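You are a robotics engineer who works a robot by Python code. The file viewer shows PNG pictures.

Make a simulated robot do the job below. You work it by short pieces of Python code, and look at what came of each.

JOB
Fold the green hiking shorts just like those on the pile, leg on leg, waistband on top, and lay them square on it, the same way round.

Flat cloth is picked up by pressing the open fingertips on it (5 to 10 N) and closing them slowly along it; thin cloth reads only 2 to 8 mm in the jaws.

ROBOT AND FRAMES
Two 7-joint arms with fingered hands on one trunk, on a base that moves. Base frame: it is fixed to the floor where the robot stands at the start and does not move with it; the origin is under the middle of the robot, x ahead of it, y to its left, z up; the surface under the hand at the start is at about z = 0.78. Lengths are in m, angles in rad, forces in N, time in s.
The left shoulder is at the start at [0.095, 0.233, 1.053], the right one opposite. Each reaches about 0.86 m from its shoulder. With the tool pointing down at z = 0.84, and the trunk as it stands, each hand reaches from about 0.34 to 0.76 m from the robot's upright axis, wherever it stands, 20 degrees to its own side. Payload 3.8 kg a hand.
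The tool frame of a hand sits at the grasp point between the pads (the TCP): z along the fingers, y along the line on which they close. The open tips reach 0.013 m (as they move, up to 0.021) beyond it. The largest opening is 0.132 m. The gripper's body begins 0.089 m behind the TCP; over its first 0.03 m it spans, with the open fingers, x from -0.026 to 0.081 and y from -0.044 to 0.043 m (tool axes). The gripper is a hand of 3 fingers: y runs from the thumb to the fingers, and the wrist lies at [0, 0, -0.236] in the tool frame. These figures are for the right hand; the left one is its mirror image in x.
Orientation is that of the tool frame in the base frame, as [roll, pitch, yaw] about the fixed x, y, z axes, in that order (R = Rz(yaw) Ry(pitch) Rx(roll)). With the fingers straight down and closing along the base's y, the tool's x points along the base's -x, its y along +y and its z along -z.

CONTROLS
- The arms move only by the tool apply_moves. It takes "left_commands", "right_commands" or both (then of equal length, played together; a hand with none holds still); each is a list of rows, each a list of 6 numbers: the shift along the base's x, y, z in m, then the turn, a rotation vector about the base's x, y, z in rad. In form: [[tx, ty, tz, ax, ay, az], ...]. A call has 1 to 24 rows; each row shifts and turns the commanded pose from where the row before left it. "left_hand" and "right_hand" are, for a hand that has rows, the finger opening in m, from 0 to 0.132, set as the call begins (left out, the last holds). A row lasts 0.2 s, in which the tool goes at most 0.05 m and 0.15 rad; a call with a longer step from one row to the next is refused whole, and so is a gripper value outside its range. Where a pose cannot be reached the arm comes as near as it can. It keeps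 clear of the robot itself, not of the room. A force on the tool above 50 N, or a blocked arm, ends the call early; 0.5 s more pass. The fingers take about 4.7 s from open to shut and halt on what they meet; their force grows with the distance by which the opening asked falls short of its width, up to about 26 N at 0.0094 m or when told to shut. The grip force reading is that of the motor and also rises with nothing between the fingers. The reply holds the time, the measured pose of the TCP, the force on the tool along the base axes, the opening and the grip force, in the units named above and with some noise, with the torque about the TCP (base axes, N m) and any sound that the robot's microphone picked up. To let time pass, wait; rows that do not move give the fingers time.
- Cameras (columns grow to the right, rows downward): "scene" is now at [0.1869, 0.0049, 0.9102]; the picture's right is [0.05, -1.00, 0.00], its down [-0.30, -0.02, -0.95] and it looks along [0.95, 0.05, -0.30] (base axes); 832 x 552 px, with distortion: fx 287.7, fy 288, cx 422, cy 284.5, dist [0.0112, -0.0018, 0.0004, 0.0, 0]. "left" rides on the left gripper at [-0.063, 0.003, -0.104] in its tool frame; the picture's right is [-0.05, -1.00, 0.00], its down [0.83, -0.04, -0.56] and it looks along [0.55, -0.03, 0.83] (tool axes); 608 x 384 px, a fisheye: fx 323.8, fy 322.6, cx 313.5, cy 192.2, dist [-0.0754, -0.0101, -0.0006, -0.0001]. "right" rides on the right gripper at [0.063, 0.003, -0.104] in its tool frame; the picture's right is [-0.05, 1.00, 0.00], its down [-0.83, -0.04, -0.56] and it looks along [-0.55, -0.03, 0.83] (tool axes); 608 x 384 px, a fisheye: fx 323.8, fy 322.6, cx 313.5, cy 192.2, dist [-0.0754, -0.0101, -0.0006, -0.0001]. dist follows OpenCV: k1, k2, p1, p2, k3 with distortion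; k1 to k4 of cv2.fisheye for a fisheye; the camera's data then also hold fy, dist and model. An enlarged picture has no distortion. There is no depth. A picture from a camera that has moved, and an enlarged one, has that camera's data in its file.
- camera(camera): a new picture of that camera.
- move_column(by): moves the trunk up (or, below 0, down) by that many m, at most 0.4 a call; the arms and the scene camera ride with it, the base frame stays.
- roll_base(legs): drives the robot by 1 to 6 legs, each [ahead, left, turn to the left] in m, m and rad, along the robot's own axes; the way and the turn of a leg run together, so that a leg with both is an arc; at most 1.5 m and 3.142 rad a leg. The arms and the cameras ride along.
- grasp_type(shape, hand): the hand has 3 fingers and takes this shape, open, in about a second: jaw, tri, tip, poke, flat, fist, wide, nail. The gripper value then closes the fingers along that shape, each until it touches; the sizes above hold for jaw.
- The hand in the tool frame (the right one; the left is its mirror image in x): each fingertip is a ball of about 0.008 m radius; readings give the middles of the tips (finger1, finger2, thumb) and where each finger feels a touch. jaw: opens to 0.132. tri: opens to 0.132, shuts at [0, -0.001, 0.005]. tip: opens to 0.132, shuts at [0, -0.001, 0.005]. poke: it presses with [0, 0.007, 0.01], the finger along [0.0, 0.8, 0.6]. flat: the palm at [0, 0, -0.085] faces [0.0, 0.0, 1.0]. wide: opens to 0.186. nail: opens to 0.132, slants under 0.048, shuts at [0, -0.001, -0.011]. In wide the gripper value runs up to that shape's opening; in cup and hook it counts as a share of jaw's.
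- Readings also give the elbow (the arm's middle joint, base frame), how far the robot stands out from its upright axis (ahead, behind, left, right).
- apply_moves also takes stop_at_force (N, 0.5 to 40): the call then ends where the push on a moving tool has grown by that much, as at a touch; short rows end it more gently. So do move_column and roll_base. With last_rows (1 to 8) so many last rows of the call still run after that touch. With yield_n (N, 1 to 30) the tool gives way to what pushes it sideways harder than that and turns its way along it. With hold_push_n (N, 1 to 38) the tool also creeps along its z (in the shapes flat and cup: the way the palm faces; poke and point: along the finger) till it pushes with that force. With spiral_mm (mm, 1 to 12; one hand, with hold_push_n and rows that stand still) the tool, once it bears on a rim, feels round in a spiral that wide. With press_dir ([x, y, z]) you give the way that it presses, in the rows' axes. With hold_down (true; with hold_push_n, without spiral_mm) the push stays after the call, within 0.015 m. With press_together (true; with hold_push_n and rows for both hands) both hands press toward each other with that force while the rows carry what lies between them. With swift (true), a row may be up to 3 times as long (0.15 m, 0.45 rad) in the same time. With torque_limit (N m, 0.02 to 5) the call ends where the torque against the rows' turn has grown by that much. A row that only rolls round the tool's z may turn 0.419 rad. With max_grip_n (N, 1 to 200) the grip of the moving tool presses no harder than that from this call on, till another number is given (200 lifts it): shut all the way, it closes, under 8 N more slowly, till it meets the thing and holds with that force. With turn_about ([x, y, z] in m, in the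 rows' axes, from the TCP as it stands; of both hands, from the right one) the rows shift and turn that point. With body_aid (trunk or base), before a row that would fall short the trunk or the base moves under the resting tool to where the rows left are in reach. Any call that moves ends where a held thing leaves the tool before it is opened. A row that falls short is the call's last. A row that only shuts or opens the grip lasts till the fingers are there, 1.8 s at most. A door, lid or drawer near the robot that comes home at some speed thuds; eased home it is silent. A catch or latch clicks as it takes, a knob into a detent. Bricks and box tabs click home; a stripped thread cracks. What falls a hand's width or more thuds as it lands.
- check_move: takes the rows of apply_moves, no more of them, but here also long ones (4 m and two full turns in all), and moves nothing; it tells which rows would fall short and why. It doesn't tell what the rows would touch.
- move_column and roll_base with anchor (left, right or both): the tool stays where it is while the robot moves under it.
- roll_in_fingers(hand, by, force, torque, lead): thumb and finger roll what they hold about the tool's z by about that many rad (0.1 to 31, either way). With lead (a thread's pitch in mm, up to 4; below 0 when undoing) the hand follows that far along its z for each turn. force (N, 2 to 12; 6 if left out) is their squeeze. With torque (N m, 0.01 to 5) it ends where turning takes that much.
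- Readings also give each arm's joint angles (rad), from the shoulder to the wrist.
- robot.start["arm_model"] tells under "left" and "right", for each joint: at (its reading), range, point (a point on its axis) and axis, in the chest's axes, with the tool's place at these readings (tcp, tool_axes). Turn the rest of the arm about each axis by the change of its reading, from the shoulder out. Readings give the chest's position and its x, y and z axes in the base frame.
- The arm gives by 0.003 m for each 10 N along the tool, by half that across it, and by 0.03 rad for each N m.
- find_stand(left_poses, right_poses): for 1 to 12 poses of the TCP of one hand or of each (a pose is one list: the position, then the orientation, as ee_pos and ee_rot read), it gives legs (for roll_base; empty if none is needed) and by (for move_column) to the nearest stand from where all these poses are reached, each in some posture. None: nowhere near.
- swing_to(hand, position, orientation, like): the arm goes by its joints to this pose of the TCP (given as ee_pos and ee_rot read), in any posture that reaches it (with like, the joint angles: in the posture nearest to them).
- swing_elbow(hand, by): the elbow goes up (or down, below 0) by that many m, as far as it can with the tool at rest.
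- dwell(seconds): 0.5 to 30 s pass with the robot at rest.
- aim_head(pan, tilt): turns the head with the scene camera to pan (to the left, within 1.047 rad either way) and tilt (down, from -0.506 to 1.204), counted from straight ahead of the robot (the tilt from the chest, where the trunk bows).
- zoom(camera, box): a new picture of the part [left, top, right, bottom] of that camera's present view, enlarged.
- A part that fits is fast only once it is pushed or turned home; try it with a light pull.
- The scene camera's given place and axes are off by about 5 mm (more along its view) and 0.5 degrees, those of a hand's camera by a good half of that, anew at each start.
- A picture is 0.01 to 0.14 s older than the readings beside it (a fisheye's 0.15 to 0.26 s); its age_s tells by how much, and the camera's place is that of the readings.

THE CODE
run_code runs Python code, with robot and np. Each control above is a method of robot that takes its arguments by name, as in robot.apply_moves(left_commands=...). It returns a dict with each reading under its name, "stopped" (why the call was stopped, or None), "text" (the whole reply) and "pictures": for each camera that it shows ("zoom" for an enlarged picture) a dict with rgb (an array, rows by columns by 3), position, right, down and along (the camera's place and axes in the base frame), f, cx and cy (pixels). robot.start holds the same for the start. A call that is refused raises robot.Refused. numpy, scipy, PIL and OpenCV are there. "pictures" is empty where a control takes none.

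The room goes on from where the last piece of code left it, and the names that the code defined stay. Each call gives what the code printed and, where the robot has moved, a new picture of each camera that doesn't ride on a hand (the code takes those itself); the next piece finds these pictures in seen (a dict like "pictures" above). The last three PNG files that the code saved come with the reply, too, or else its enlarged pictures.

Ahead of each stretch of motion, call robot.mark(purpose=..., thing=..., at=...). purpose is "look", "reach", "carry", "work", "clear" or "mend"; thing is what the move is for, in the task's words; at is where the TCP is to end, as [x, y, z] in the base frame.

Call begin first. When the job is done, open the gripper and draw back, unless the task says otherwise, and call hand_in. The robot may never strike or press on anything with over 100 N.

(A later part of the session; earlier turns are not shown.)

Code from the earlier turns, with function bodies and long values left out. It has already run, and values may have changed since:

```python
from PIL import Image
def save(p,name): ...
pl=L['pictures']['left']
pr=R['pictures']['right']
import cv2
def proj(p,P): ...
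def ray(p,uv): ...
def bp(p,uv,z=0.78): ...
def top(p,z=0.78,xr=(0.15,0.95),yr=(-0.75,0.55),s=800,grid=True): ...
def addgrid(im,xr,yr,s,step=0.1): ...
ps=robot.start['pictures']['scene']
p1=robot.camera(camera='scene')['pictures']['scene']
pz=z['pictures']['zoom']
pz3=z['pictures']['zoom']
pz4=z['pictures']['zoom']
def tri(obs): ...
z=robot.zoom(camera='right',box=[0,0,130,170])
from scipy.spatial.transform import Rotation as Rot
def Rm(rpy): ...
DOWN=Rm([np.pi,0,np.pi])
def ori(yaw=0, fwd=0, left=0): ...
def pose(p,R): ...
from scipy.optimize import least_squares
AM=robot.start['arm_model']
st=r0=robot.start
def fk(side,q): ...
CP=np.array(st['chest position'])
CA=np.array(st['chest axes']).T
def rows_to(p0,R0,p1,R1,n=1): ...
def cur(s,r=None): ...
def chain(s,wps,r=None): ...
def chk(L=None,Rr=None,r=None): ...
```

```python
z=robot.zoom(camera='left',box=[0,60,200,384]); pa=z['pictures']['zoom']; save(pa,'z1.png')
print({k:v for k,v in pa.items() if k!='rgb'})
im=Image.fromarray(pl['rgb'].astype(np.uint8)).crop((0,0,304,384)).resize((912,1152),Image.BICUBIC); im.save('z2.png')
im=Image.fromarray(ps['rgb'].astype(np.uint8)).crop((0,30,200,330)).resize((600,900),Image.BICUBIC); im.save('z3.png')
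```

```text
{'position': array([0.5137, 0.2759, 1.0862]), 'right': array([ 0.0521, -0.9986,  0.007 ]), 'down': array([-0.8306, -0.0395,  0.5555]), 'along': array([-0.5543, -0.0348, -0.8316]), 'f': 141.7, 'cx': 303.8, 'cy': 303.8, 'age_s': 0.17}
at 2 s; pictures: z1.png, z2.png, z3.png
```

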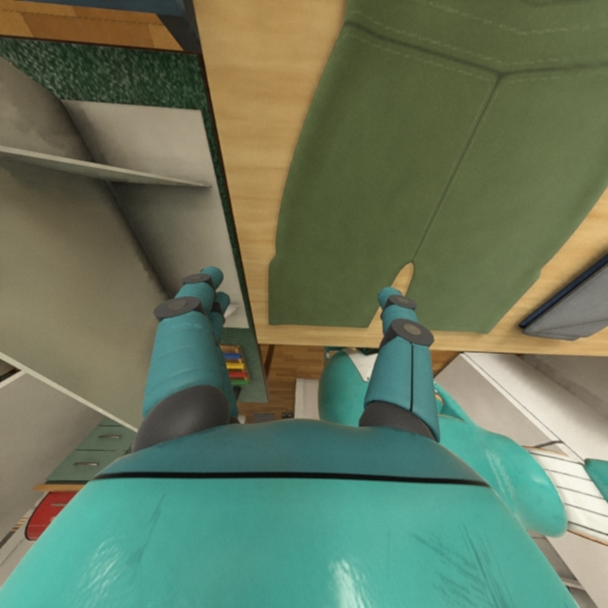

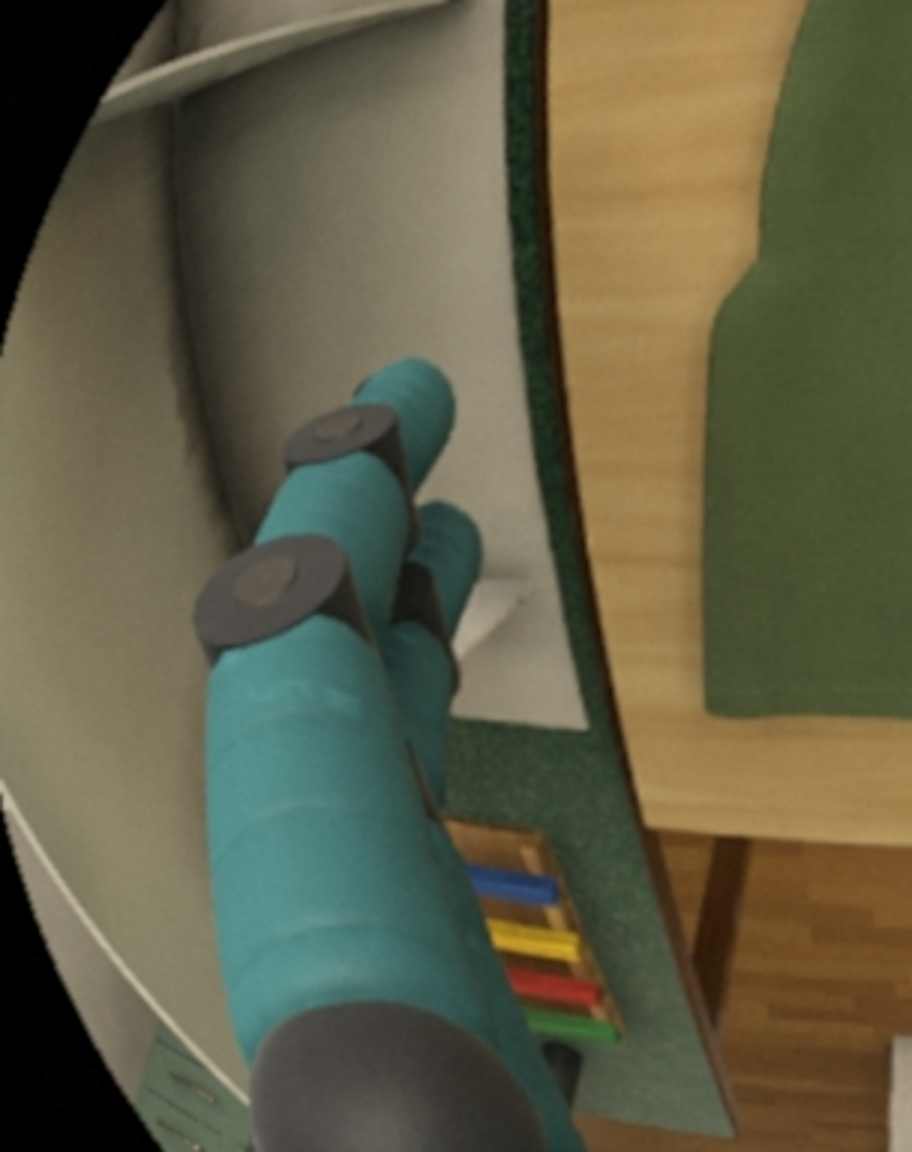

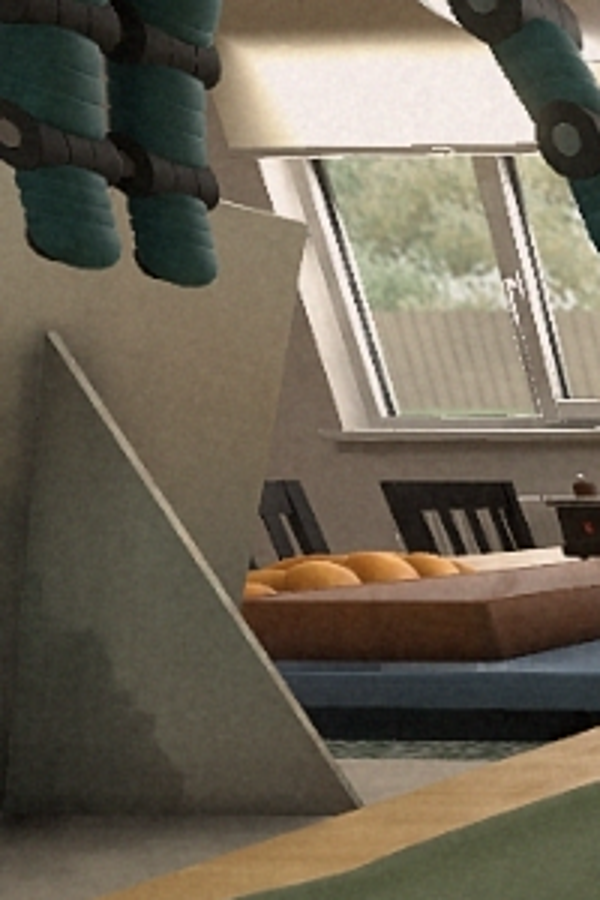

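```python
d=ray(pa,[(0,355),(138,430)]); n=np.cross(d[0],d[1]); n/=np.linalg.norm(n); print(n)
for uv in [(102,105),(74,97)]:
    e=ray(ps,[uv])[0]; t=((pa['position']-ps['position'])@n)/(e@n); print('top edge pt',ps['position']+t*e)
print('base plate',bp(pa,[(201,109),(248,328),(63,100),(209,185)],0.775))
Image.fromarray(top(pa,z=0.787,xr=(0.1,0.9),yr=(-0.4,0.7),s=900)).save('z1.png')
```

```text
[-0.0067  0.2922  0.9563]
top edge pt [0.6287 0.4768 1.0256]
top edge pt [0.5947 0.4748 1.026 ]
base plate [[0.6206 0.4206 0.775 ]
 [0.2121 0.4239 0.775 ]
 [0.6182 0.6016 0.775 ]
 [0.5393 0.4352 0.775 ]]
at 2 s; pictures: z1.png
```

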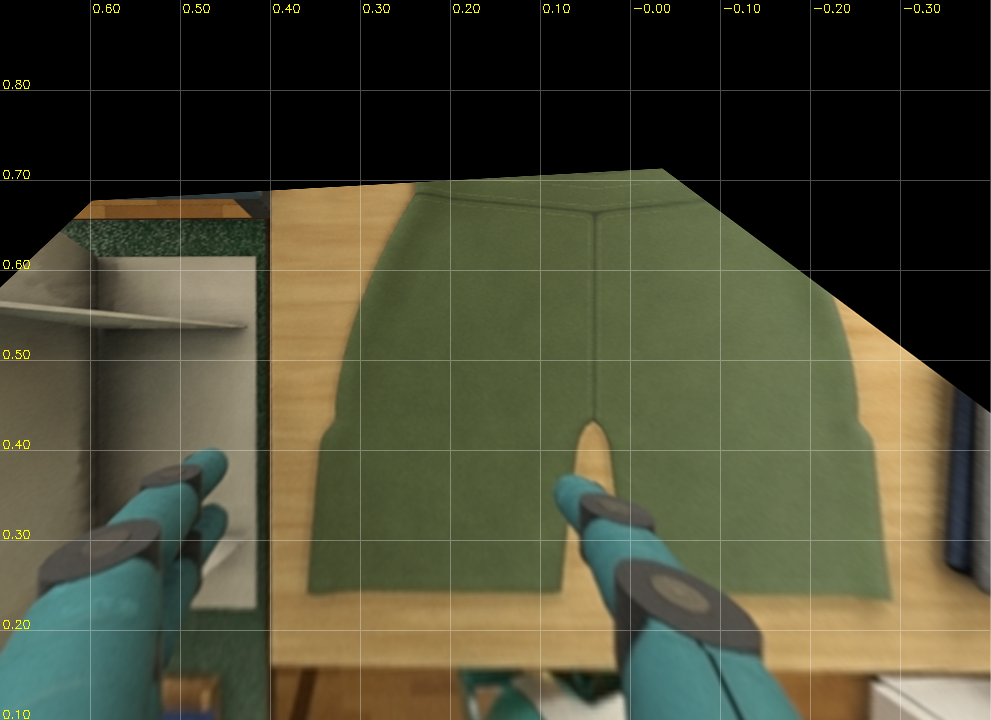

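```python
def Rz(a): return Rot.from_euler('z',a,degrees=True)
def chest(S):
    R=Rz(S[2]).as_matrix(); return np.array([S[0],S[1],0])+R@CP, R@CA
def ik(side,p,Q,S,q0=None,elbow=None,we=0.02,ch=None):
    c,A=ch or chest(S); pc=A.T@(np.array(p)-c); Qc=A.T@Q.as_matrix()
    rg=np.array(AM[side]['range']); q0=np.array(AM[side]['at'] if q0 is None else q0)
    def f(q):
        t,R,pts=fk(side,q)
        e=np.r_[(t-pc)*10,Rot.from_matrix(R@Qc.T).as_rotvec()*2,(q-q0)*0.004]
        if elbow is not None: e=np.r_[e,we*10*((c+A@pts[3])[2]-elbow)]
        return e
    s=least_squares(f,np.clip(q0,rg[:,0]+.031,rg[:,1]-.031),bounds=(rg[:,0]+.03,rg[:,1]-.03))
    t,R,pts=fk(side,s.x)
    return s.x,np.linalg.norm(t-pc),np.linalg.norm(Rot.from_matrix(R@Qc.T).as_rotvec()),np.vstack([c+pts@A.T,c+A@t])
def segpts(P,n=12): return np.vstack([np.linspace(P[i],P[i+1],n) for i in range(len(P)-1)])
def dmin(A,B): return np.min(np.linalg.norm(A[:,None]-B[None],axis=-1))
board=np.linspace([0.21,0.475,1.026],[0.63,0.475,1.026],30)
def ev(S,Lw,Rw,ql=None,qr=None,el=None,er=None,ch=None):
    a=ik('left',*Lw,S,ql,el,ch=ch); b=ik('right',*Rw,S,qr,er,ch=ch)
    A=segpts(a[3][[1,3,4,5,7]]);B=segpts(b[3][[1,3,4,5,7]])
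    print('S',S,'errL %.3f %.2f errR %.3f %.2f arm-arm %.3f board %.3f'%(a[1],a[2],b[1],b[2],dmin(A,B),dmin(A,board)),'\n   qL',a[0].round(2),'eL',a[3][3].round(2),'\n   qR',b[0].round(2),'eR',b[3][3].round(2))
    return a[0],b[0]
for S in [(0,0.0,15),(0,0.04,22),(-0.02,0.05,25),(-0.02,0.05,18)]:
    ev(S,([0.265,0.345,0.79],ori()),([0.70,0.225,0.79],ori(0,25)))
for S in [(0,-0.2,15),(0,-0.18,22),(-0.02,-0.2,10),(-0.02,-0.2,25)]:
    ev(S,([0.265,-0.25,0.80],ori()),([0.70,-0.13,0.80],ori(0,25)))
```

```text
S (0, 0.0, 15) errL 0.000 0.00 errR 0.000 0.00 arm-arm 0.343 board 0.032 
   qL [ 1.26  1.61 -0.75  2.48 -1.58  1.49 -0.6 ] eL [0.07 0.57 1.05] 
   qR [ 2.15  0.14 -1.68  0.4   1.53 -1.19 -0.51] eR [ 0.41 -0.    1.04]
S (0, 0.04, 22) errL 0.000 0.00 errR 0.000 0.00 arm-arm 0.356 board 0.038 
   qL [ 2.04  1.38 -1.56  2.44 -1.58  1.31 -0.45] eL [0.11 0.59 1.1 ] 
   qR [ 2.11  0.63 -1.64  1.08  1.35 -1.23 -0.18] eR [ 0.48 -0.04  1.07]
S (-0.02, 0.05, 25) errL 0.000 0.00 errR 0.000 0.00 arm-arm 0.356 board 0.037 
   qL [ 2.06  1.23 -1.55  2.33 -1.56  1.32 -0.47] eL [0.11 0.59 1.1 ] 
   qR [ 2.09  0.73 -1.63  1.11  1.35 -1.22 -0.2 ] eR [ 0.48 -0.04  1.07]
S (-0.02, 0.05, 18) errL 0.000 0.00 errR 0.000 0.00 arm-arm 0.354 board 0.038 
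   qL [ 2.04  1.41 -1.57  2.44 -1.57  1.3  -0.42] eL [0.12 0.6  1.1 ] 
   qR [ 2.12  0.49 -1.65  0.86  1.42 -1.19 -0.34] eR [ 0.44 -0.02  1.06]
S (0, -0.2, 15) errL 0.000 0.00 errR 0.000 0.00 arm-arm 0.150 board 0.440 
   qL [ 2.32  0.27 -1.49  2.02 -1.48  1.32  0.4 ] eL [0.35 0.03 1.11] 
   qR [ 2.1   0.79 -1.59  1.33  1.3  -1.23 -0.22] eR [ 0.48 -0.39  1.07]
S (0, -0.18, 22) errL 0.000 0.00 errR 0.000 0.00 arm-arm 0.124 board 0.429 
   qL [ 2.38  0.11 -1.48  1.87 -1.43  1.3   0.28] eL [0.32 0.03 1.11] 
   qR [ 2.04  1.06 -1.57  1.55  1.26 -1.25 -0.14] eR [ 0.5  -0.4   1.08]
S (-0.02, -0.2, 10) errL 0.000 0.00 errR 0.000 0.00 arm-arm 0.145 board 0.441 
   qL [ 2.29  0.36 -1.5   2.04 -1.48  1.33  0.4 ] eL [0.35 0.03 1.11] 
   qR [ 2.13  0.6  -1.61  1.07  1.38 -1.18 -0.37] eR [ 0.44 -0.37  1.07]
S (-0.02, -0.2, 25) errL 0.000 0.00 errR 0.000 0.00 arm-arm 0.131 board 0.438 
   qL [ 2.36  0.13 -1.49  1.84 -1.43  1.31  0.17] eL [0.29 0.04 1.11] 
   qR [ 2.03  1.07 -1.58  1.48  1.28 -1.23 -0.17] eR [ 0.49 -0.4   1.08]
at 2 s; pictures: none, as the robot has not moved
```

```python
for S in [(-0.02,0.0,25),(-0.04,-0.05,30),(-0.02,-0.1,30),(-0.04,-0.12,40)]:
  for el in (1.2,1.3):
    ev(S,([0.265,0.34,0.79],ori()),([0.70,0.225,0.79],ori(0,25)),el=el)
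FW=ori(0,90)
import re
def hint(p):
    t=chk(L=[(p,FW)]).split('\n')[0]
    if 'every row' in t: return 0
    m=re.search(r'trunk moved by (-?[\d.]+)',t)
    return float(m.group(1)) if m else None
for z in (1.05,1.4,1.55,1.65):
    print(z,[(round(x,2),hint([x,0.233,z])) for x in np.arange(0.5,1.1,0.04)])
```

```text
S (-0.02, 0.0, 25) errL 0.000 0.00 errR 0.000 0.00 arm-arm 0.353 board 0.091 
   qL [ 2.58  1.24 -2.23  2.28 -1.43  0.95 -0.67] eL [0.09 0.51 1.2 ] 
   qR [ 2.11  0.54 -1.66  0.84  1.42 -1.21 -0.29] eR [ 0.46 -0.03  1.06]
S (-0.02, 0.0, 25) errL 0.000 0.00 errR 0.000 0.00 arm-arm 0.353 board 0.114 
   qL [ 2.81  1.08 -2.54  2.27 -1.3   0.71 -0.74] eL [0.11 0.47 1.25] 
   qR [ 2.11  0.54 -1.66  0.84  1.42 -1.21 -0.29] eR [ 0.46 -0.03  1.06]
S (-0.04, -0.05, 30) errL 0.000 0.00 errR 0.000 0.00 arm-arm 0.344 board 0.107 
   qL [ 2.57  1.16 -2.24  2.06 -1.3   0.94 -0.94] eL [0.05 0.46 1.2 ] 
   qR [ 2.09  0.41 -1.68  0.47  1.51 -1.2  -0.47] eR [ 0.42 -0.01  1.04]
S (-0.04, -0.05, 30) errL 0.000 0.00 errR 0.000 0.00 arm-arm 0.344 board 0.125 
   qL [ 2.76  1.   -2.54  2.05 -1.1   0.72 -1.06] eL [0.07 0.42 1.24] 
   qR [ 2.09  0.41 -1.68  0.47  1.51 -1.2  -0.47] eR [ 0.42 -0.01  1.04]
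S (-0.02, -0.1, 30) errL 0.000 0.00 errR 0.008 0.04 arm-arm 0.339 board 0.116 
   qL [ 2.6   1.28 -2.34  2.04 -1.29  0.94 -1.1 ] eL [0.03 0.43 1.2 ] 
   qR [ 2.08  0.21 -1.55  0.19  1.42 -1.19 -0.54] eR [ 0.39 -0.01  1.02]
S (-0.02, -0.1, 30) errL 0.000 0.00 errR 0.008 0.04 arm-arm 0.339 board 0.125 
   qL [ 2.73  1.18 -2.54  2.03 -1.18  0.81 -1.16] eL [0.05 0.4  1.22] 
   qR [ 2.08  0.21 -1.55  0.19  1.42 -1.19 -0.54] eR [ 0.39 -0.01  1.02]
S (-0.04, -0.12, 40) errL 0.000 0.00 errR 0.001 0.00 arm-arm 0.338 board 0.128 
   qL [ 2.54  0.96 -2.26  1.75 -1.08  0.93 -1.32] eL [0.02 0.38 1.19] 
   qR [ 2.05  0.39 -1.65  0.19  1.53 -1.22 -0.55] eR [0.4  0.   1.02]
S (-0.04, -0.12, 40) errL 0.000 0.00 errR 0.001 0.00 arm-arm 0.338 board 0.135 
   qL [ 2.7   0.81 -2.54  1.74 -0.8   0.75 -1.49] eL [0.05 0.34 1.23] 
   qR [ 2.05  0.39 -1.65  0.19  1.53 -1.22 -0.55] eR [0.4  0.   1.02]
1.05 [(np.float64(0.5), 0.1), (np.float64(0.54), 0.05), (np.float64(0.58), None), (np.float64(0.62), None), (np.float64(0.66), None), (np.float64(0.7), None), (np.float64(0.74), None), (np.float64(0.78), None), (np.float64(0.82), None), (np.float64(0.86), None), (np.float64(0.9), None), (np.float64(0.94), None), (np.float64(0.98), None), (np.float64(1.02), -0.15), (np.float64(1.06), None), (np.float64(1.1), None)]
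1.4 [(np.float64(0.5), 0), (np.float64(0.54), 0), (np.float64(0.58), 0), (np.float64(0.62), 0), (np.float64(0.66), 0), (np.float64(0.7), 0), (np.float64(0.74), 0), (np.float64(0.78), 0), (np.float64(0.82), 0), (np.float64(0.86), 0.05), (np.float64(0.9), None), (np.float64(0.94), None), (np.float64(0.98), None), (np.float64(1.02), None), (np.float64(1.06), None), (np.float64(1.1), None)]
1.55 [(np.float64(0.5), 0), (np.float64(0.54), 0), (np.float64(0.58), 0), (np.float64(0.62), 0), (np.float64(0.66), 0), (np.float64(0.7), 0), (np.float64(0.74), 0.05), (np.float64(0.78), 0.1), (np.float64(0.82), None), (np.float64(0.86), None), (np.float64(0.9), None), (np.float64(0.94), None), (np.float64(0.98), None), (np.float64(1.02), None), (np.float64(1.06), None), (np.float64(1.1), None)]
1.65 [(np.float64(0.5), 0.05), (np.float64(0.54), 0.1), (np.float64(0.58), 0.1), (np.float64(0.62), 0.05), (np.float64(0.66), 0.1), (np.float64(0.7), None), (np.float64(0.74), None), (np.float64(0.78), None), (np.float64(0.82), None), (np.float64(0.86), None), (np.float64(0.9), None), (np.float64(0.94), None), (np.float64(0.98), None), (np.float64(1.02), None), (np.float64(1.06), None), (np.float64(1.1), None)]
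at 2 s; pictures: scene
```

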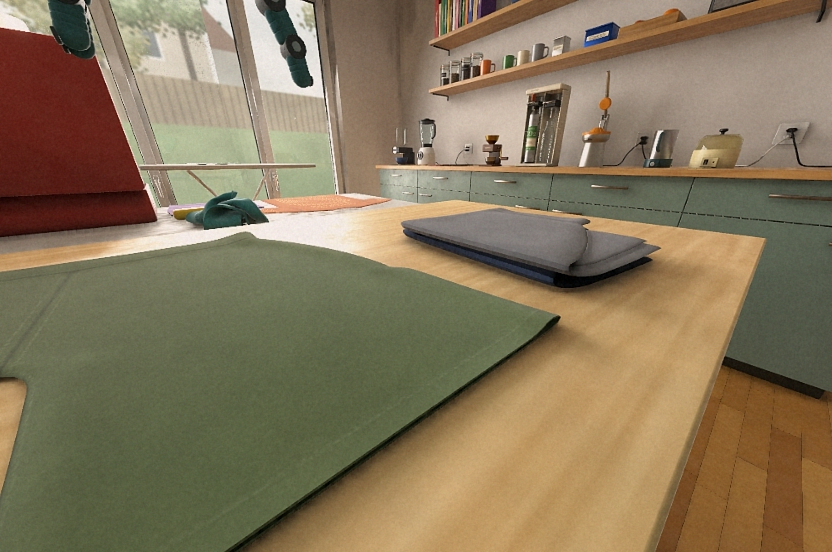

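```python
def chestg(S,cp,pitch):
    R=Rz(S[2]).as_matrix(); return np.array([S[0],S[1],0])+R@np.array(cp), R@Rot.from_euler('y',pitch,degrees=True).as_matrix()
for up,cp,pt in ((0.14,(0.02,0,1.18),22),(0.08,(0.035,0,1.12),26)):
  print('---',up)
  for S in [(0,0.0,25),(0.0,0.03,25),(0.0,-0.03,32)]:
    ev(S,([0.265,0.34,0.79],ori()),([0.70,0.225,0.79],ori(0,30)),ch=chestg(S,cp,pt))
  for S in [(0,-0.2,15),(0,-0.2,25)]:
    ev(S,([0.265,-0.25,0.80],ori()),([0.70,-0.13,0.80],ori(0,30)),ch=chestg(S,cp,pt))
```

```text
--- 0.14
S (0, 0.0, 25) errL 0.000 0.00 errR 0.000 0.00 arm-arm 0.326 board 0.074 
   qL [ 1.66  1.16 -1.72  2.11 -1.87  1.09 -0.61] eL [0.09 0.54 1.17] 
   qR [ 1.76  0.19 -1.79  0.38  1.4  -0.94 -0.33] eR [0.4  0.01 1.1 ]
S (0.0, 0.03, 25) errL 0.000 0.00 errR 0.000 0.00 arm-arm 0.335 board 0.065 
   qL [ 1.66  1.09 -1.7   2.14 -1.9   1.12 -0.51] eL [0.11 0.56 1.16] 
   qR [ 1.77  0.39 -1.77  0.73  1.26 -0.96 -0.15] eR [ 0.44 -0.01  1.12]
S (0.0, -0.03, 32) errL 0.000 0.00 errR 0.000 0.00 arm-arm 0.335 board 0.086 
   qL [ 1.7   1.06 -1.71  1.96 -1.79  1.09 -0.79] eL [0.06 0.5  1.17] 
   qR [ 1.75  0.36 -1.78  0.57  1.33 -0.97 -0.18] eR [ 0.43 -0.01  1.11]
S (0, -0.2, 15) errL 0.000 0.00 errR 0.000 0.00 arm-arm 0.183 board 0.454 
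   qL [ 1.83  0.16 -1.64  1.84 -1.84  1.31  0.29] eL [0.32 0.03 1.12] 
   qR [ 1.77  0.55 -1.72  1.05  1.12 -0.95 -0.14] eR [ 0.44 -0.36  1.13]
S (0, -0.2, 25) errL 0.000 0.00 errR 0.000 0.00 arm-arm 0.188 board 0.453 
   qL [ 1.89  0.01 -1.66  1.73 -1.78  1.27  0.15] eL [0.28 0.03 1.13] 
   qR [ 1.69  0.84 -1.67  1.32  1.   -1.01  0.03] eR [ 0.48 -0.37  1.14]
--- 0.08
S (0, 0.0, 25) errL 0.000 0.00 errR 0.000 0.00 arm-arm 0.337 board 0.063 
   qL [ 1.82  1.28 -1.66  2.25 -1.77  1.18 -0.59] eL [0.09 0.55 1.15] 
   qR [ 1.94  0.45 -1.73  0.85  1.27 -1.08 -0.11] eR [ 0.46 -0.03  1.09]
S (0.0, 0.03, 25) errL 0.000 0.00 errR 0.000 0.00 arm-arm 0.337 board 0.054 
   qL [ 1.82  1.2  -1.65  2.28 -1.79  1.21 -0.48] eL [0.11 0.57 1.14] 
   qR [ 1.92  0.57 -1.71  1.03  1.2  -1.1  -0.05] eR [ 0.47 -0.03  1.1 ]
S (0.0, -0.03, 32) errL 0.000 0.00 errR 0.000 0.00 arm-arm 0.337 board 0.075 
   qL [ 1.85  1.18 -1.65  2.11 -1.7   1.18 -0.77] eL [0.05 0.52 1.14] 
   qR [ 1.92  0.57 -1.72  0.93  1.24 -1.11 -0.03] eR [ 0.48 -0.04  1.1 ]
S (0, -0.2, 15) errL 0.000 0.00 errR 0.000 0.00 arm-arm 0.168 board 0.447 
   qL [ 2.03  0.2  -1.57  1.95 -1.71  1.34  0.37] eL [0.34 0.03 1.11] 
   qR [ 1.91  0.69 -1.66  1.27  1.11 -1.08 -0.1 ] eR [ 0.46 -0.38  1.11]
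S (0, -0.2, 25) errL 0.000 0.00 errR 0.000 0.00 arm-arm 0.158 board 0.446 
   qL [ 2.1   0.06 -1.58  1.83 -1.66  1.3   0.22] eL [0.3  0.04 1.12] 
   qR [ 1.83  0.98 -1.62  1.51  1.04 -1.13  0.03] eR [ 0.5  -0.39  1.12]
at 2 s; pictures: none, as the robot has not moved
```

```python
import time
YC=0.045
def arc(phi,ll0=15,ll1=-10,rl=28):
    f=np.radians(phi); s=phi/180
    n=([0.265,YC+0.285*np.cos(f),0.795+0.27*np.sin(f)],ori(0,ll0+(ll1-ll0)*min(1,s*2),25*(2*s-1) if s>0.5 else 0))
    fa=([0.70,YC+0.165*np.cos(f),0.795+0.155*np.sin(f)],ori(0,rl,25*(2*s-1) if s>0.5 else 0))
    return n,fa
def virt(w,S,S0=(0,0,0)):
    p,Q=w; R=Rz(S0[2]-S[2])
    return (R.apply(np.array(p)-[S[0],S[1],0])+[S0[0],S0[1],0], R*Q)
def short(t):
    if t.startswith('every row'): return 'ok'
    return ' | '.join(re.sub(r'; the last pose.*|; with body.*','',l).replace(' hand would fall short','') for l in t.split('\n') if 'fingertips' not in l)
t0=time.time()
for S,phis in (((-0.01,-0.02,28),range(0,181,15)),((-0.02,-0.22,28),range(45,181,15)),((-0.02,-0.22,15),range(45,181,15)),((-0.02,-0.25,5),range(60,181,15))):
    print(S)
    for ph in phis:
        n,fa=arc(ph)
        print('  ',ph,short(chk([virt(n,S)],[virt(fa,S)])))
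print(time.time()-t0)
```

```text
(-0.01, -0.02, 28)
   0 ok
   15 ok
   30 ok
   45 ok
   60 ok
   75 ok
   90 ok
   105 ok
   120 ok
   135 left: row 1 (row 1: the arm would meet the other arm; short by 0.031 m and 0.035 rad; no clear posture reaches the last pose from here; it does with the base -0.071 m ahead and -0.071 to the left
   150 left: row 1 (row 1: the arm would meet the other arm; short by 0.07 m and 0.07 rad; no clear posture reaches the last pose from here; it does with the base -0.141 m ahead and -0.141 to the left
   165 left: row 1 (row 1: the arm would meet the other arm; short by 0.119 m and 0.105 rad; no clear posture reaches the last pose from here; it does with the base -0.141 m ahead and -0.141 to the left and the trunk moved by -0.15
   180 left: row 1 (row 1: the arm would meet the other arm; short by 0.146 m and 0.122 rad; no clear posture reaches the last pose from here; it does with the base -0.141 m ahead and -0.141 to the left
(-0.02, -0.22, 28)
   45 right: row 1 (row 1: the arm is stretched; short by 0.08 m and 0.157 rad; no clear posture reaches the last pose from here; it does with the base 0.2 m ahead and 0.0 to the left
   60 right: row 1 (row 1: the arm is stretched; short by 0.05 m and 0.122 rad; no clear posture reaches the last pose from here; it does with the base 0.1 m ahead and 0.0 to the left; it does with the tool turned by [0.122, -0.489, 0.175] rad about the base axes
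   75 right: row 1 (row 1: the arm is stretched; short by 0.015 m and 0.035 rad; no clear posture reaches the last pose from here; it does with the base 0.1 m ahead and 0.0 to the left; it does with the tool turned by [0.052, -0.244, 0.087] rad about the base axes
   90 ok
   105 ok
   120 ok
   135 ok
   150 ok
   165 ok
   180 ok
(-0.02, -0.22, 15)
   45 right: row 1 (row 1: the arm is stretched; short by 0.151 m and 0.192 rad; no clear posture reaches the last pose from here; it does with the base 0.141 m ahead and 0.141 to the left
   60 right: row 1 (row 1: the arm is stretched; short by 0.122 m and 0.175 rad; no clear posture reaches the last pose from here; it does with the base 0.2 m ahead and 0.0 to the left
   75 right: row 1 (row 1: the arm is stretched; short by 0.088 m and 0.14 rad; no clear posture reaches the last pose from here; it does with the base 0.2 m ahead and 0.0 to the left
   90 right: row 1 (row 1: the arm is stretched; short by 0.051 m and 0.07 rad; no clear posture reaches the last pose from here; it does with the base 0.1 m ahead and 0.0 to the left; it does with the tool turned by [0.227, -0.436, 0.175] rad about the base axes
   105 ok
   120 ok
   135 ok
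   150 ok
   165 ok
   180 ok
(-0.02, -0.25, 5)
   60 right: row 1 (row 1: the arm is stretched; short by 0.206 m and 0.192 rad; no clear posture reaches the last pose from here; it does with the base 0.212 m ahead and 0.212 to the left
   75 left: row 1 (row 1: joint 6 at its end (1 is at the shoulder); short by 0.013 m and 0.017 rad; another posture of the arm reaches the last pose | right: row 1 (row 1: the arm is stretched; short by 0.171 m and 0.175 rad; no clear posture reaches the last pose from here; it does with the base 0.141 m ahead and 0.141 to the left
   90 right: row 1 (row 1: the arm is stretched; short by 0.135 m and 0.157 rad; no clear posture reaches the last pose from here; it does with the base 0.141 m ahead and 0.141 to the left
   105 right: row 1 (row 1: the arm is stretched; short by 0.085 m and 0.122 rad; no clear posture reaches the last pose from here; it does with the base 0.2 m ahead and 0.0 to the left
   120 right: row 1 (row 1: the arm is stretched; short by 0.033 m and 0.052 rad; no clear posture reaches the last pose from here; it does with the base 0.1 m ahead and 0.0 to the left; it does with the tool turned by [0.297, -0.419, 0.122] rad about the base axes
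   135 ok
   150 ok
   165 ok
   180 ok
6.467891693115234
at 2 s; pictures: scene
```

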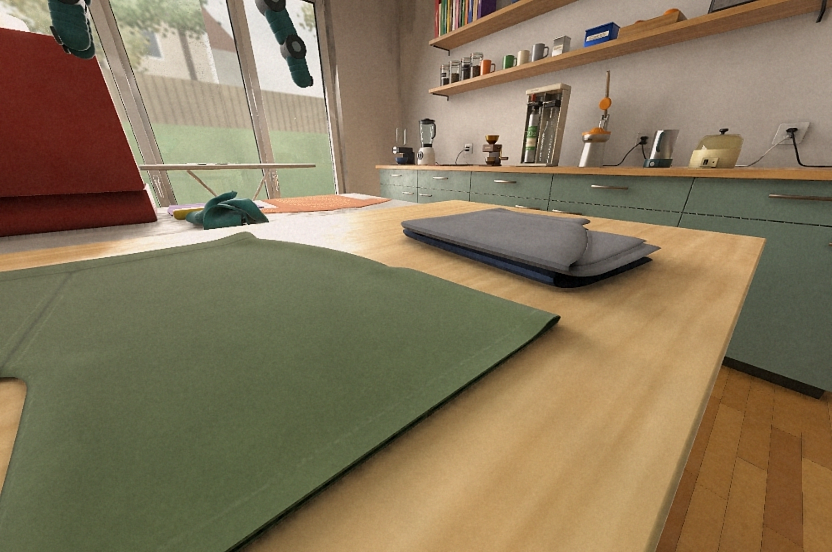

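```python
from scipy.spatial.transform import Slerp
def brief(r):
    keys=['stopped','time']+[s+k for s in('left','right') for k in('_ee_pos','_wrist_force','_finger_gap','_grip_force','_elbow')]+['robot x, y, heading']
    print('; '.join('%s %s'%(k,r.get(k)) for k in keys))
    extra=[l for l in r['text'].split('\n') if not re.match(r'(time|left_|right_|trunk travel|robot x|stands out|chest |head pan)',l)]
    if extra: print('   >>',extra)
def sample(wps,u):
    # wps: list of (p,Q); u in [0,len-1]
    i=min(int(u),len(wps)-2); f=u-i
    p=np.array(wps[i][0])*(1-f)+np.array(wps[i+1][0])*f
    Q=Rot.from_rotvec((wps[i+1][1]*wps[i][1].inv()).as_rotvec()*f)*wps[i][1]
    return p,Q
def plan(L=None,R=None,v=0.035,w=0.11,ease=True,r=None):
    r=r or st; W={}
    if L: W['left']=[cur('left',r)]+list(L)
    if R: W['right']=[cur('right',r)]+list(R)
    n=len(next(iter(W.values())))-1
    cost=np.array([max(max(np.linalg.norm(np.array(x[i+1][0])-x[i][0])/v,(x[i+1][1]*x[i][1].inv()).magnitude()/w,1e-3) for x in W.values()) for i in range(n)])
    c=np.r_[0,np.cumsum(cost)]; T=c[-1]
    if ease and T>2:
        N=int(np.ceil(T+1.0)); sp=np.ones(N); sp[0]=sp[-1]=0.5
    else:
        N=max(1,int(np.ceil(T))); sp=np.ones(N)
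    s=np.r_[0,np.cumsum(sp)]/sp.sum()*T; us=np.interp(s,c,np.arange(n+1))
    out={}
    for k,x in W.items():
        P=[sample(x,u) for u in us]
        out[k+'_commands']=[rows_to(*P[i],*P[i+1])[0] for i in range(N)]
    return out
def go(L=None,R=None,v=0.035,w=0.11,ease=True,check=True,**kw):
    global st
    rows=plan(L,R,v,w,ease); N=len(next(iter(rows.values())))
    if check and N<=24:
        t=robot.check_move(**rows)['text']
        if not t.startswith('every row'): print('NOT MOVED:',t); return None
    for i in range(0,N,24):
        st=robot.apply_moves(**{k:x[i:i+24] for k,x in rows.items()},**kw)
        if st['stopped']: break
    print(N,'rows'); brief(st); return st
def base():
    b=st['robot x, y, heading']; return (b[0],b[1],np.degrees(b[2]))
def leg(S):
    b=base(); th=np.radians(S[2]-b[2]); d=Rz(-b[2]-np.degrees(th)/2).apply([S[0]-b[0],S[1]-b[1],0])
    k=1 if abs(th)<1e-4 else (th/2)/np.sin(th/2)
    return [float(d[0]*k),float(d[1]*k),float(th)]
def cam(c): return robot.camera(camera=c)['pictures'][c]
def zm(c,box): return robot.zoom(camera=c,box=[int(b) for b in box])['pictures']['zoom']
st=r=robot.dwell(seconds=0.5)
S1=(-0.01,-0.02,28)
hl=([0.275,0.335,0.975],ori(0,15)); hr=([0.665,0.225,0.90],ori(0,28))
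robot.mark(purpose='reach',thing='green hiking shorts, left hem corner and left waistband corner',at=[0.265,0.35,0.79])
res=go([virt(hl,S1,base())],[virt(hr,S1,base())],left_hand=0.06,right_hand=0.06)
print(st['left_fingertips'],st['right_fingertips'],st['left_joint angles'])
if res:
    e=np.array(st['left_elbow']); print('elbow over turn',[Rz(a).apply(e).round(2) for a in (0,14,28)])
```

```text
8 rows
stopped None; time 4.1; left_ee_pos [0.4175, 0.1784, 0.9752]; left_wrist_force [0.1, 0.1, 0.1]; left_finger_gap 0.0594; left_grip_force 0.1; left_elbow [0.2609, 0.485, 1.1679]; right_ee_pos [0.7108, -0.1031, 0.8996]; right_wrist_force [-0.6, -0.3, 0.5]; right_finger_gap 0.059; right_grip_force 0.1; right_elbow [0.409, -0.2688, 1.122]; robot x, y, heading [0.0001, -0.0006, -0.002]
   >> ["left joints allow a turn about the tool's z of: [2.269, -3.84]", "right joints allow a turn about the tool's z of: [3.142, -2.793]"]
[[-0.0123, 0.0369, 0.0052], [0.012, 0.0371, 0.0051], [-0.0004, -0.0393, 0.004]] [[0.012, 0.0367, 0.005], [-0.0122, 0.0373, 0.0051], [-0.0003, -0.0376, 0.0045]] [2.365, 1.538, -1.314, 2.293, -1.243, 1.464, -0.756]
elbow over turn [array([0.26, 0.48, 1.17]), array([0.14, 0.53, 1.17]), array([0.  , 0.55, 1.17])]
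at 4 s; pictures: scene
```

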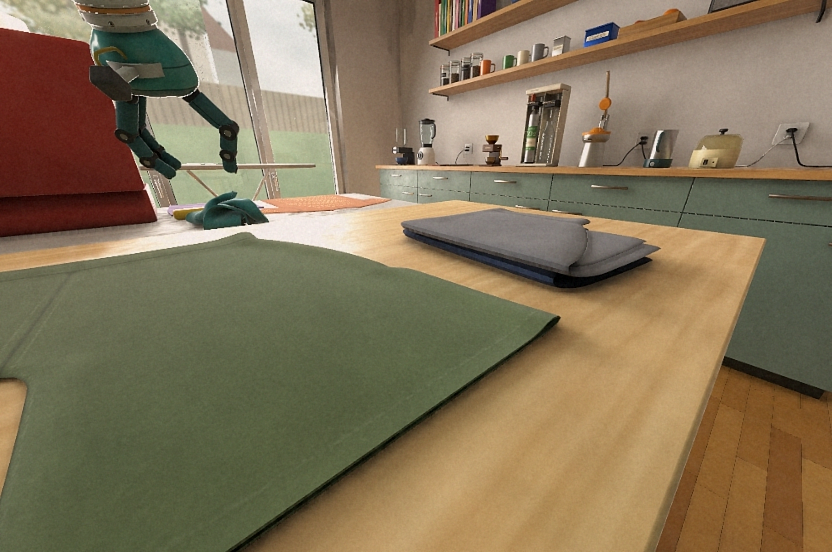

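```python
pl1=cam('left'); pr1=cam('right')
wl1=zm('left',[0,0,608,384]); wr1=zm('right',[0,0,608,384])
robot.mark(purpose='reach',thing='green hiking shorts, left hem corner and left waistband corner',at=[0.275,0.335,0.975])
st=robot.roll_base(legs=[leg(S1)]); brief(st)
st=robot.aim_head(pan=0.0,tilt=0.35); print(st['head pan, tilt'],st['stands out'],st['chest position'])
pl2=cam('left'); pr2=cam('right'); ps2=cam('scene')
save(pl2,'l.png'); save(pr2,'r.png')
```

```text
stopped None; time 6.1; left_ee_pos [0.2742, 0.3346, 0.975]; left_wrist_force [-0.2, 0.2, 0.3]; left_finger_gap 0.0601; left_grip_force 0.0; left_elbow [-0.0089, 0.5309, 1.1682]; right_ee_pos [0.6648, 0.2253, 0.9]; right_wrist_force [-0.3, -0.6, 0.5]; right_finger_gap 0.0598; right_grip_force 0.0; right_elbow [0.477, -0.0629, 1.122]; robot x, y, heading [-0.0095, -0.0198, 0.496]
[0.0, 0.349] [0.75, 0.28, 0.55, 0.34] [0.0325, 0.0023, 1.0409]
at 8 s; pictures: scene, l.png, r.png
```

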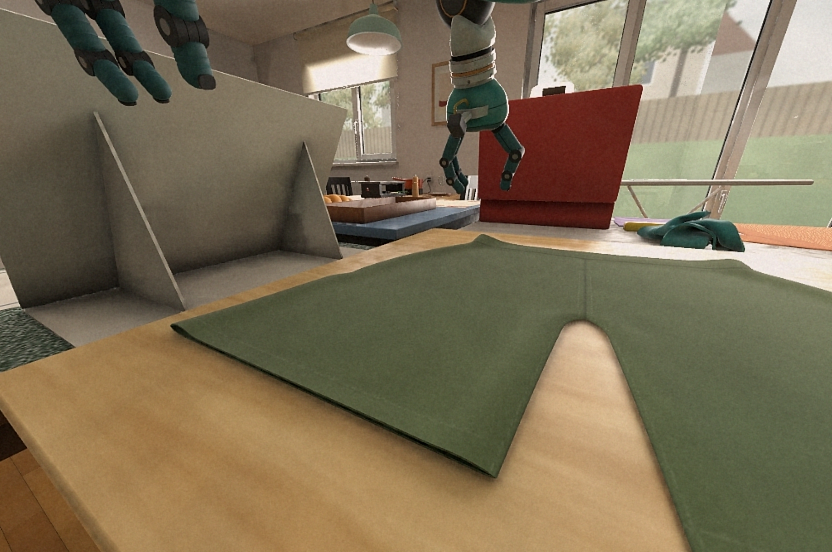

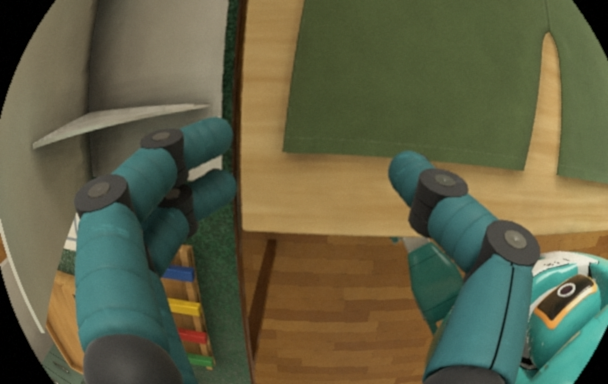

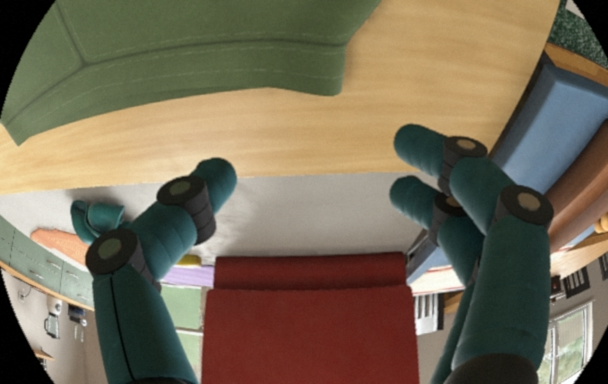

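```python
print('hem L',tri([(ps2,(170,327)),(pl2,(284,151)),(pl,(235,238))]))
print('hem L inner',tri([(ps2,(496,477)),(pl2,(524,169)),(pl,(447,241))]))
print('table corner',tri([(ps2,(-8,378)),(pl2,(242,231)),(pl,(215,276))]))
print('waist L',tri([(ps2,(482,235)),(pr2,(341,94))]))
print('waist R',tri([(ps2,(745,261)),(pr2,(20,145)),(pr,(294,253))]))
print('yoke',tri([(pr2,(83,66)),(pr,(451,206)),(pa,(500,73))]))
print('board near top',tri([(pl2,(45,332)),(ps2,(-60,0))]), 'gusset top',tri([(pl2,(35,146)),(ps2,(96,112))]))
wr2=zm('right',[60,0,480,200]); wl2=zm('left',[200,0,608,240])
Image.fromarray(top(wr2,z=0.795,xr=(0.55,0.8),yr=(-0.2,0.4),s=1600)).save('z1.png')
Image.fromarray(top(wl2,z=0.79,xr=(0.12,0.5),yr=(-0.1,0.45),s=1600)).save('z2.png')
save(zm('scene',[420,200,560,293]),'z3.png')
```

```text
hem L (array([0.2446, 0.3574, 0.7908]), [0.0014, 0.0, 0.0014])
hem L inner (array([0.2454, 0.0798, 0.7911]), [0.0018, 0.0016, 0.0008])
table corner (array([0.1579, 0.4003, 0.7835]), [0.0049, 0.0038, 0.0012])
waist L (array([0.7207, 0.2401, 0.8007]), [0.0054, 0.0054])
waist R (array([ 0.7232, -0.1452,  0.7929]), [0.0046, 0.0038, 0.0011])
yoke (array([0.6579, 0.0508, 0.7946]), [0.0026, 0.0008, 0.0033])
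board near top (array([0.2149, 0.4613, 1.0232]), [0.0087, 0.0087]) gusset top (array([0.2876, 0.4968, 0.9674]), [0.0014, 0.0014])
at 8 s; pictures: z1.png, z2.png, z3.png
```

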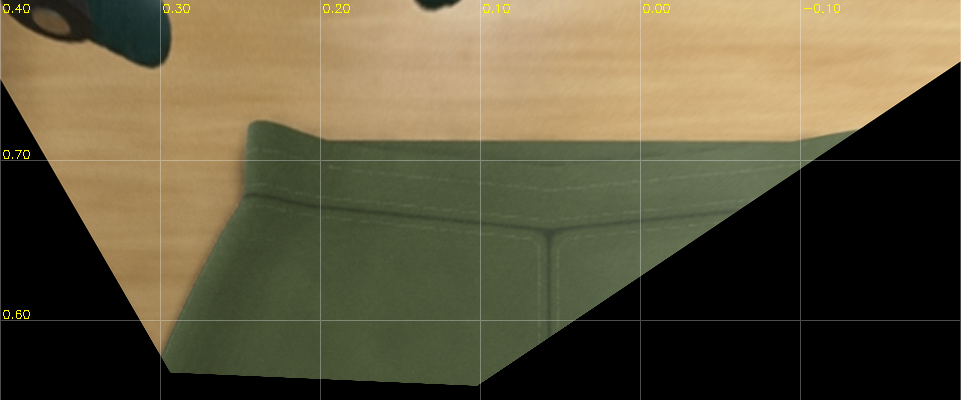

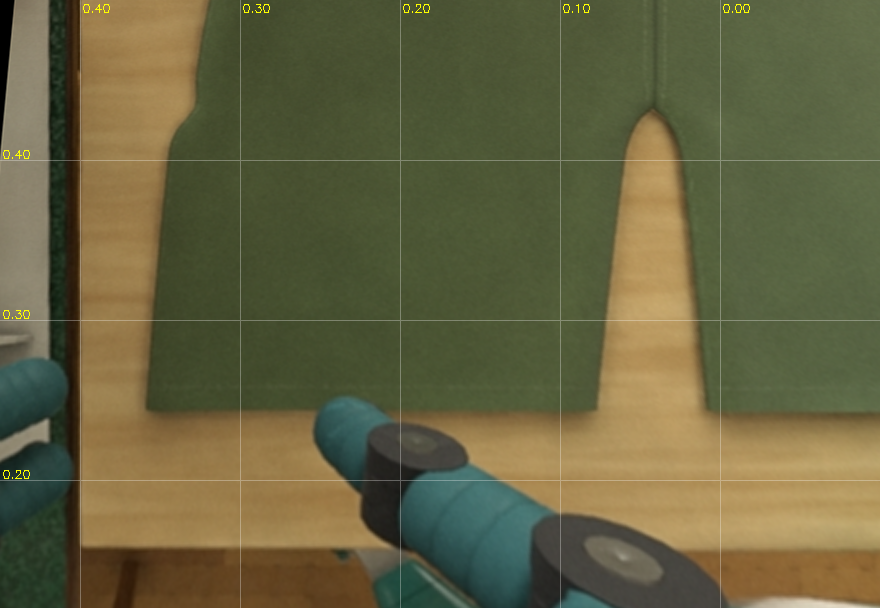

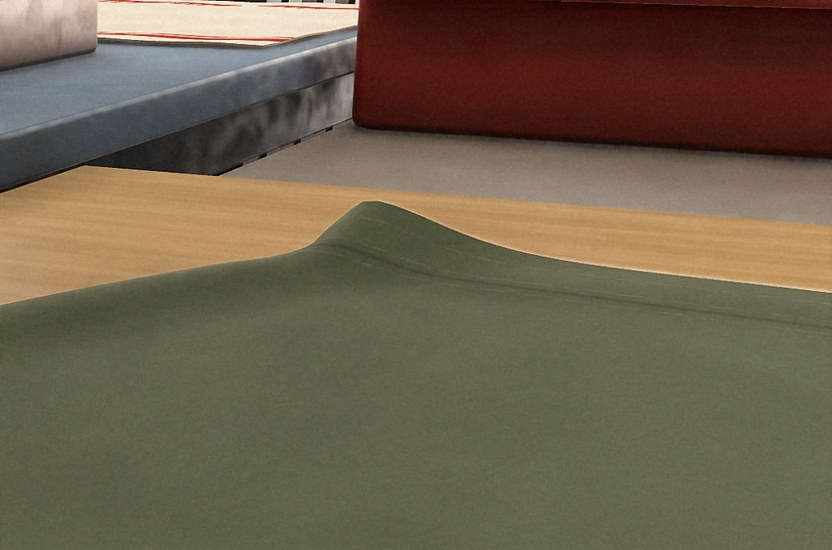

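```python
board=np.linspace([0.21,0.47,1.026],[0.63,0.47,1.026],30)
gl=([0.272,0.340,0.797],ori(0,15)); gr=([0.70,0.229,0.80],ori(0,28))
q=st['left_joint angles']
for el in (None,1.0,1.05,1.1,1.15):
    ev(base(),gl,gr,ql=q,qr=st['right_joint angles'],el=el)
for ln in (20,25):
    ev(base(),([0.272,0.340,0.797],ori(0,ln)),gr,ql=q,qr=st['right_joint angles'],el=1.05)
```

```text
S (-0.0096, -0.0198, np.float64(28.418706638488832)) errL 0.000 0.00 errR 0.000 0.00 arm-arm 0.378 board 0.084 
   qL [ 1.97  1.48 -1.52  2.43 -1.8   1.16 -0.6 ] eL [0.01 0.55 1.1 ] 
   qR [ 2.11  0.61 -1.63  0.97  1.32 -1.25 -0.16] eR [ 0.48 -0.04  1.06]
S (-0.0096, -0.0198, np.float64(28.418706638488832)) errL 0.000 0.00 errR 0.000 0.00 arm-arm 0.378 board 0.082 
   qL [ 1.39  1.34 -0.81  2.42 -1.83  1.49 -0.68] eL [0.   0.55 1.  ] 
   qR [ 2.11  0.61 -1.63  0.97  1.32 -1.25 -0.16] eR [ 0.48 -0.04  1.06]
S (-0.0096, -0.0198, np.float64(28.418706638488832)) errL 0.000 0.00 errR 0.000 0.00 arm-arm 0.378 board 0.081 
   qL [ 1.64  1.44 -1.12  2.43 -1.81  1.32 -0.64] eL [0.   0.55 1.05] 
   qR [ 2.11  0.61 -1.63  0.97  1.32 -1.25 -0.16] eR [ 0.48 -0.04  1.06]
S (-0.0096, -0.0198, np.float64(28.418706638488832)) errL 0.000 0.00 errR 0.000 0.00 arm-arm 0.378 board 0.084 
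   qL [ 1.97  1.48 -1.52  2.43 -1.8   1.16 -0.6 ] eL [0.01 0.55 1.1 ] 
   qR [ 2.11  0.61 -1.63  0.97  1.32 -1.25 -0.16] eR [ 0.48 -0.04  1.06]
S (-0.0096, -0.0198, np.float64(28.418706638488832)) errL 0.000 0.00 errR 0.000 0.00 arm-arm 0.378 board 0.090 
   qL [ 2.33  1.45 -1.94  2.43 -1.8   1.   -0.55] eL [0.02 0.53 1.15] 
   qR [ 2.11  0.61 -1.63  0.97  1.32 -1.25 -0.16] eR [ 0.48 -0.04  1.06]
S (-0.0096, -0.0198, np.float64(28.418706638488832)) errL 0.000 0.00 errR 0.000 0.00 arm-arm 0.386 board 0.095 
   qL [ 1.45  1.44 -0.93  2.48 -1.91  1.33 -0.63] eL [-0.02  0.56  1.03] 
   qR [ 2.11  0.61 -1.63  0.97  1.32 -1.25 -0.16] eR [ 0.48 -0.04  1.06]
S (-0.0096, -0.0198, np.float64(28.418706638488832)) errL 0.004 0.02 errR 0.000 0.00 arm-arm 0.390 board 0.120 
   qL [ 0.91  0.96 -0.22  2.48 -2.1   1.83 -0.91] eL [-0.02  0.5   0.85] 
   qR [ 2.11  0.61 -1.63  0.97  1.32 -1.25 -0.16] eR [ 0.48 -0.04  1.06]
at 8 s; pictures: none, as the robot has not moved
```

```python
wl3=zm('left',[0,0,608,384])
def overlay(p,r,name):
    im=p['rgb'].astype(np.uint8).copy()
    c=np.array(r['chest position']);A=np.array(r['chest axes']).T
    for s in('left','right'):
        t,R,pts=fk(s,r[s+'_joint angles']); P=c+pts@A.T
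        for i,X in enumerate(P):
            u=proj(p,X); zz=(X-p['position'])@p['along']
            if zz>0.02: cv2.circle(im,(int(u[0]),int(u[1])),int(p['f']*0.04/zz),(255,255,0),1); cv2.putText(im,s[0]+str(i),(int(u[0]),int(u[1])),0,0.5,(255,0,0),1)
    Image.fromarray(im).save(name)
overlay(wl3,st,'z1.png'); overlay(ps2,st,'z2.png'); overlay(pa,robot.start,'z3.png')
```

```text
at 8 s; pictures: z1.png, z2.png, z3.png
```

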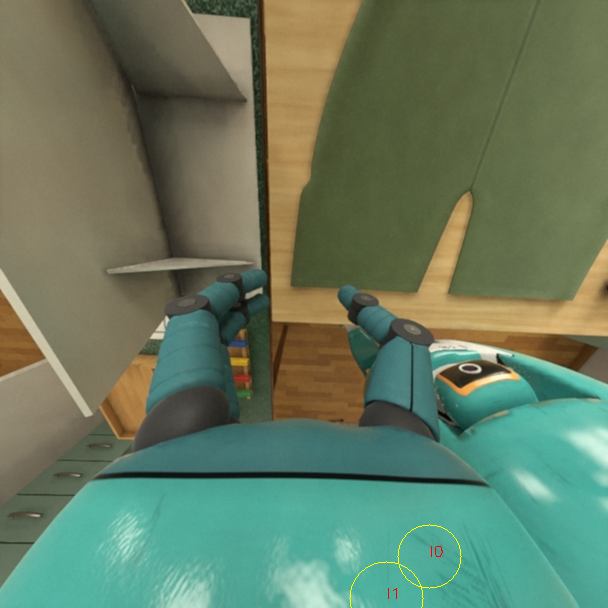

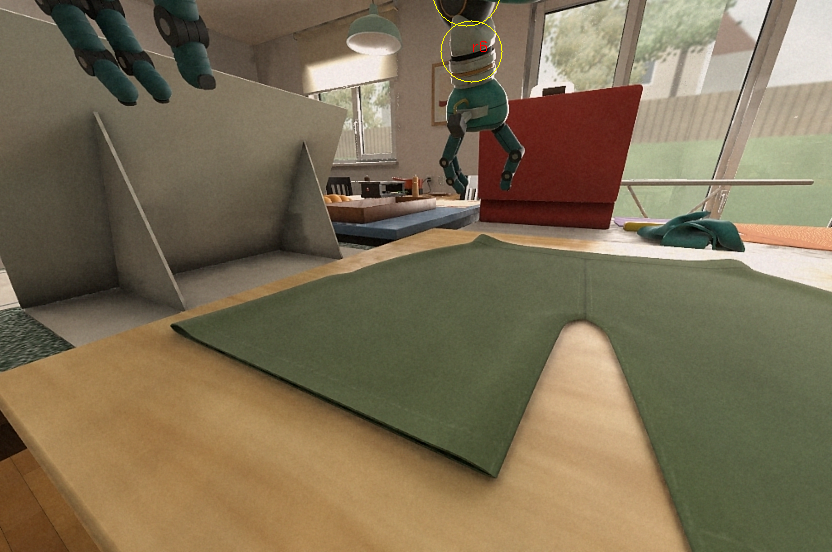

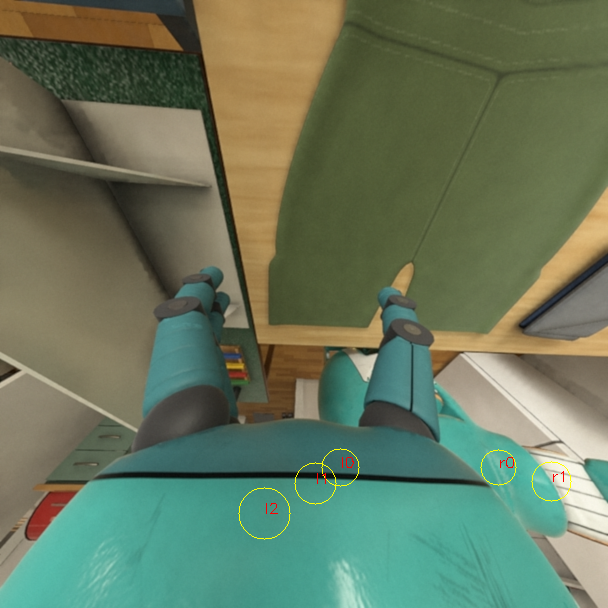

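```python
c=bp(wl3,[(88,414)],1.025); print('board corner',c)
robot.mark(purpose='reach',thing='green hiking shorts, left hem corner and left waistband corner',at=[0.272,0.340,0.797])
go([([0.272,0.339,0.815],ori(0,18))],[([0.70,0.229,0.825],ori(0,28))],v=0.03,left_hand=0.046,right_hand=0.046)
pl3=cam('left'); pr3=cam('right'); ps3=cam('scene')
save(pl3,'l.png'); save(pr3,'r.png'); save(zm('scene',[110,230,290,350]),'z1.png')
cc=np.array(st['chest position']);A=np.array(st['chest axes']).T
P=cc+fk('left',st['left_joint angles'])[2]@A.T; print(P, dmin(segpts(P[[1,3,4,5]]),board))
```

```text
board corner [[0.2009 0.4743 1.025 ]]
7 rows
stopped None; time 9.3; left_ee_pos [0.2724, 0.3384, 0.8143]; left_wrist_force [-0.1, 0.0, 0.0]; left_finger_gap 0.0454; left_grip_force 0.0; left_elbow [-0.003, 0.547, 1.1089]; right_ee_pos [0.7001, 0.2295, 0.8246]; right_wrist_force [-0.3, -0.6, 0.5]; right_finger_gap 0.0468; right_grip_force 0.0; right_elbow [0.477, -0.0449, 1.0729]; robot x, y, heading [-0.0096, -0.0198, 0.496]
   >> ["left joints allow a turn about the tool's z of: [2.443, -3.491]", "right joints allow a turn about the tool's z of: [3.316, -2.793]"]
[[-0.0345  0.1638  1.0308]
 [-0.0368  0.2311  1.0456]
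 [-0.0357  0.3258  1.0656]
 [-0.0037  0.547   1.1087]
 [ 0.0771  0.4925  1.0872]
 [ 0.1991  0.3383  1.0393]
 [ 0.2162  0.3384  0.987 ]] 0.09705367105042967
at 9 s; pictures: scene, l.png, r.png, z1.png
```

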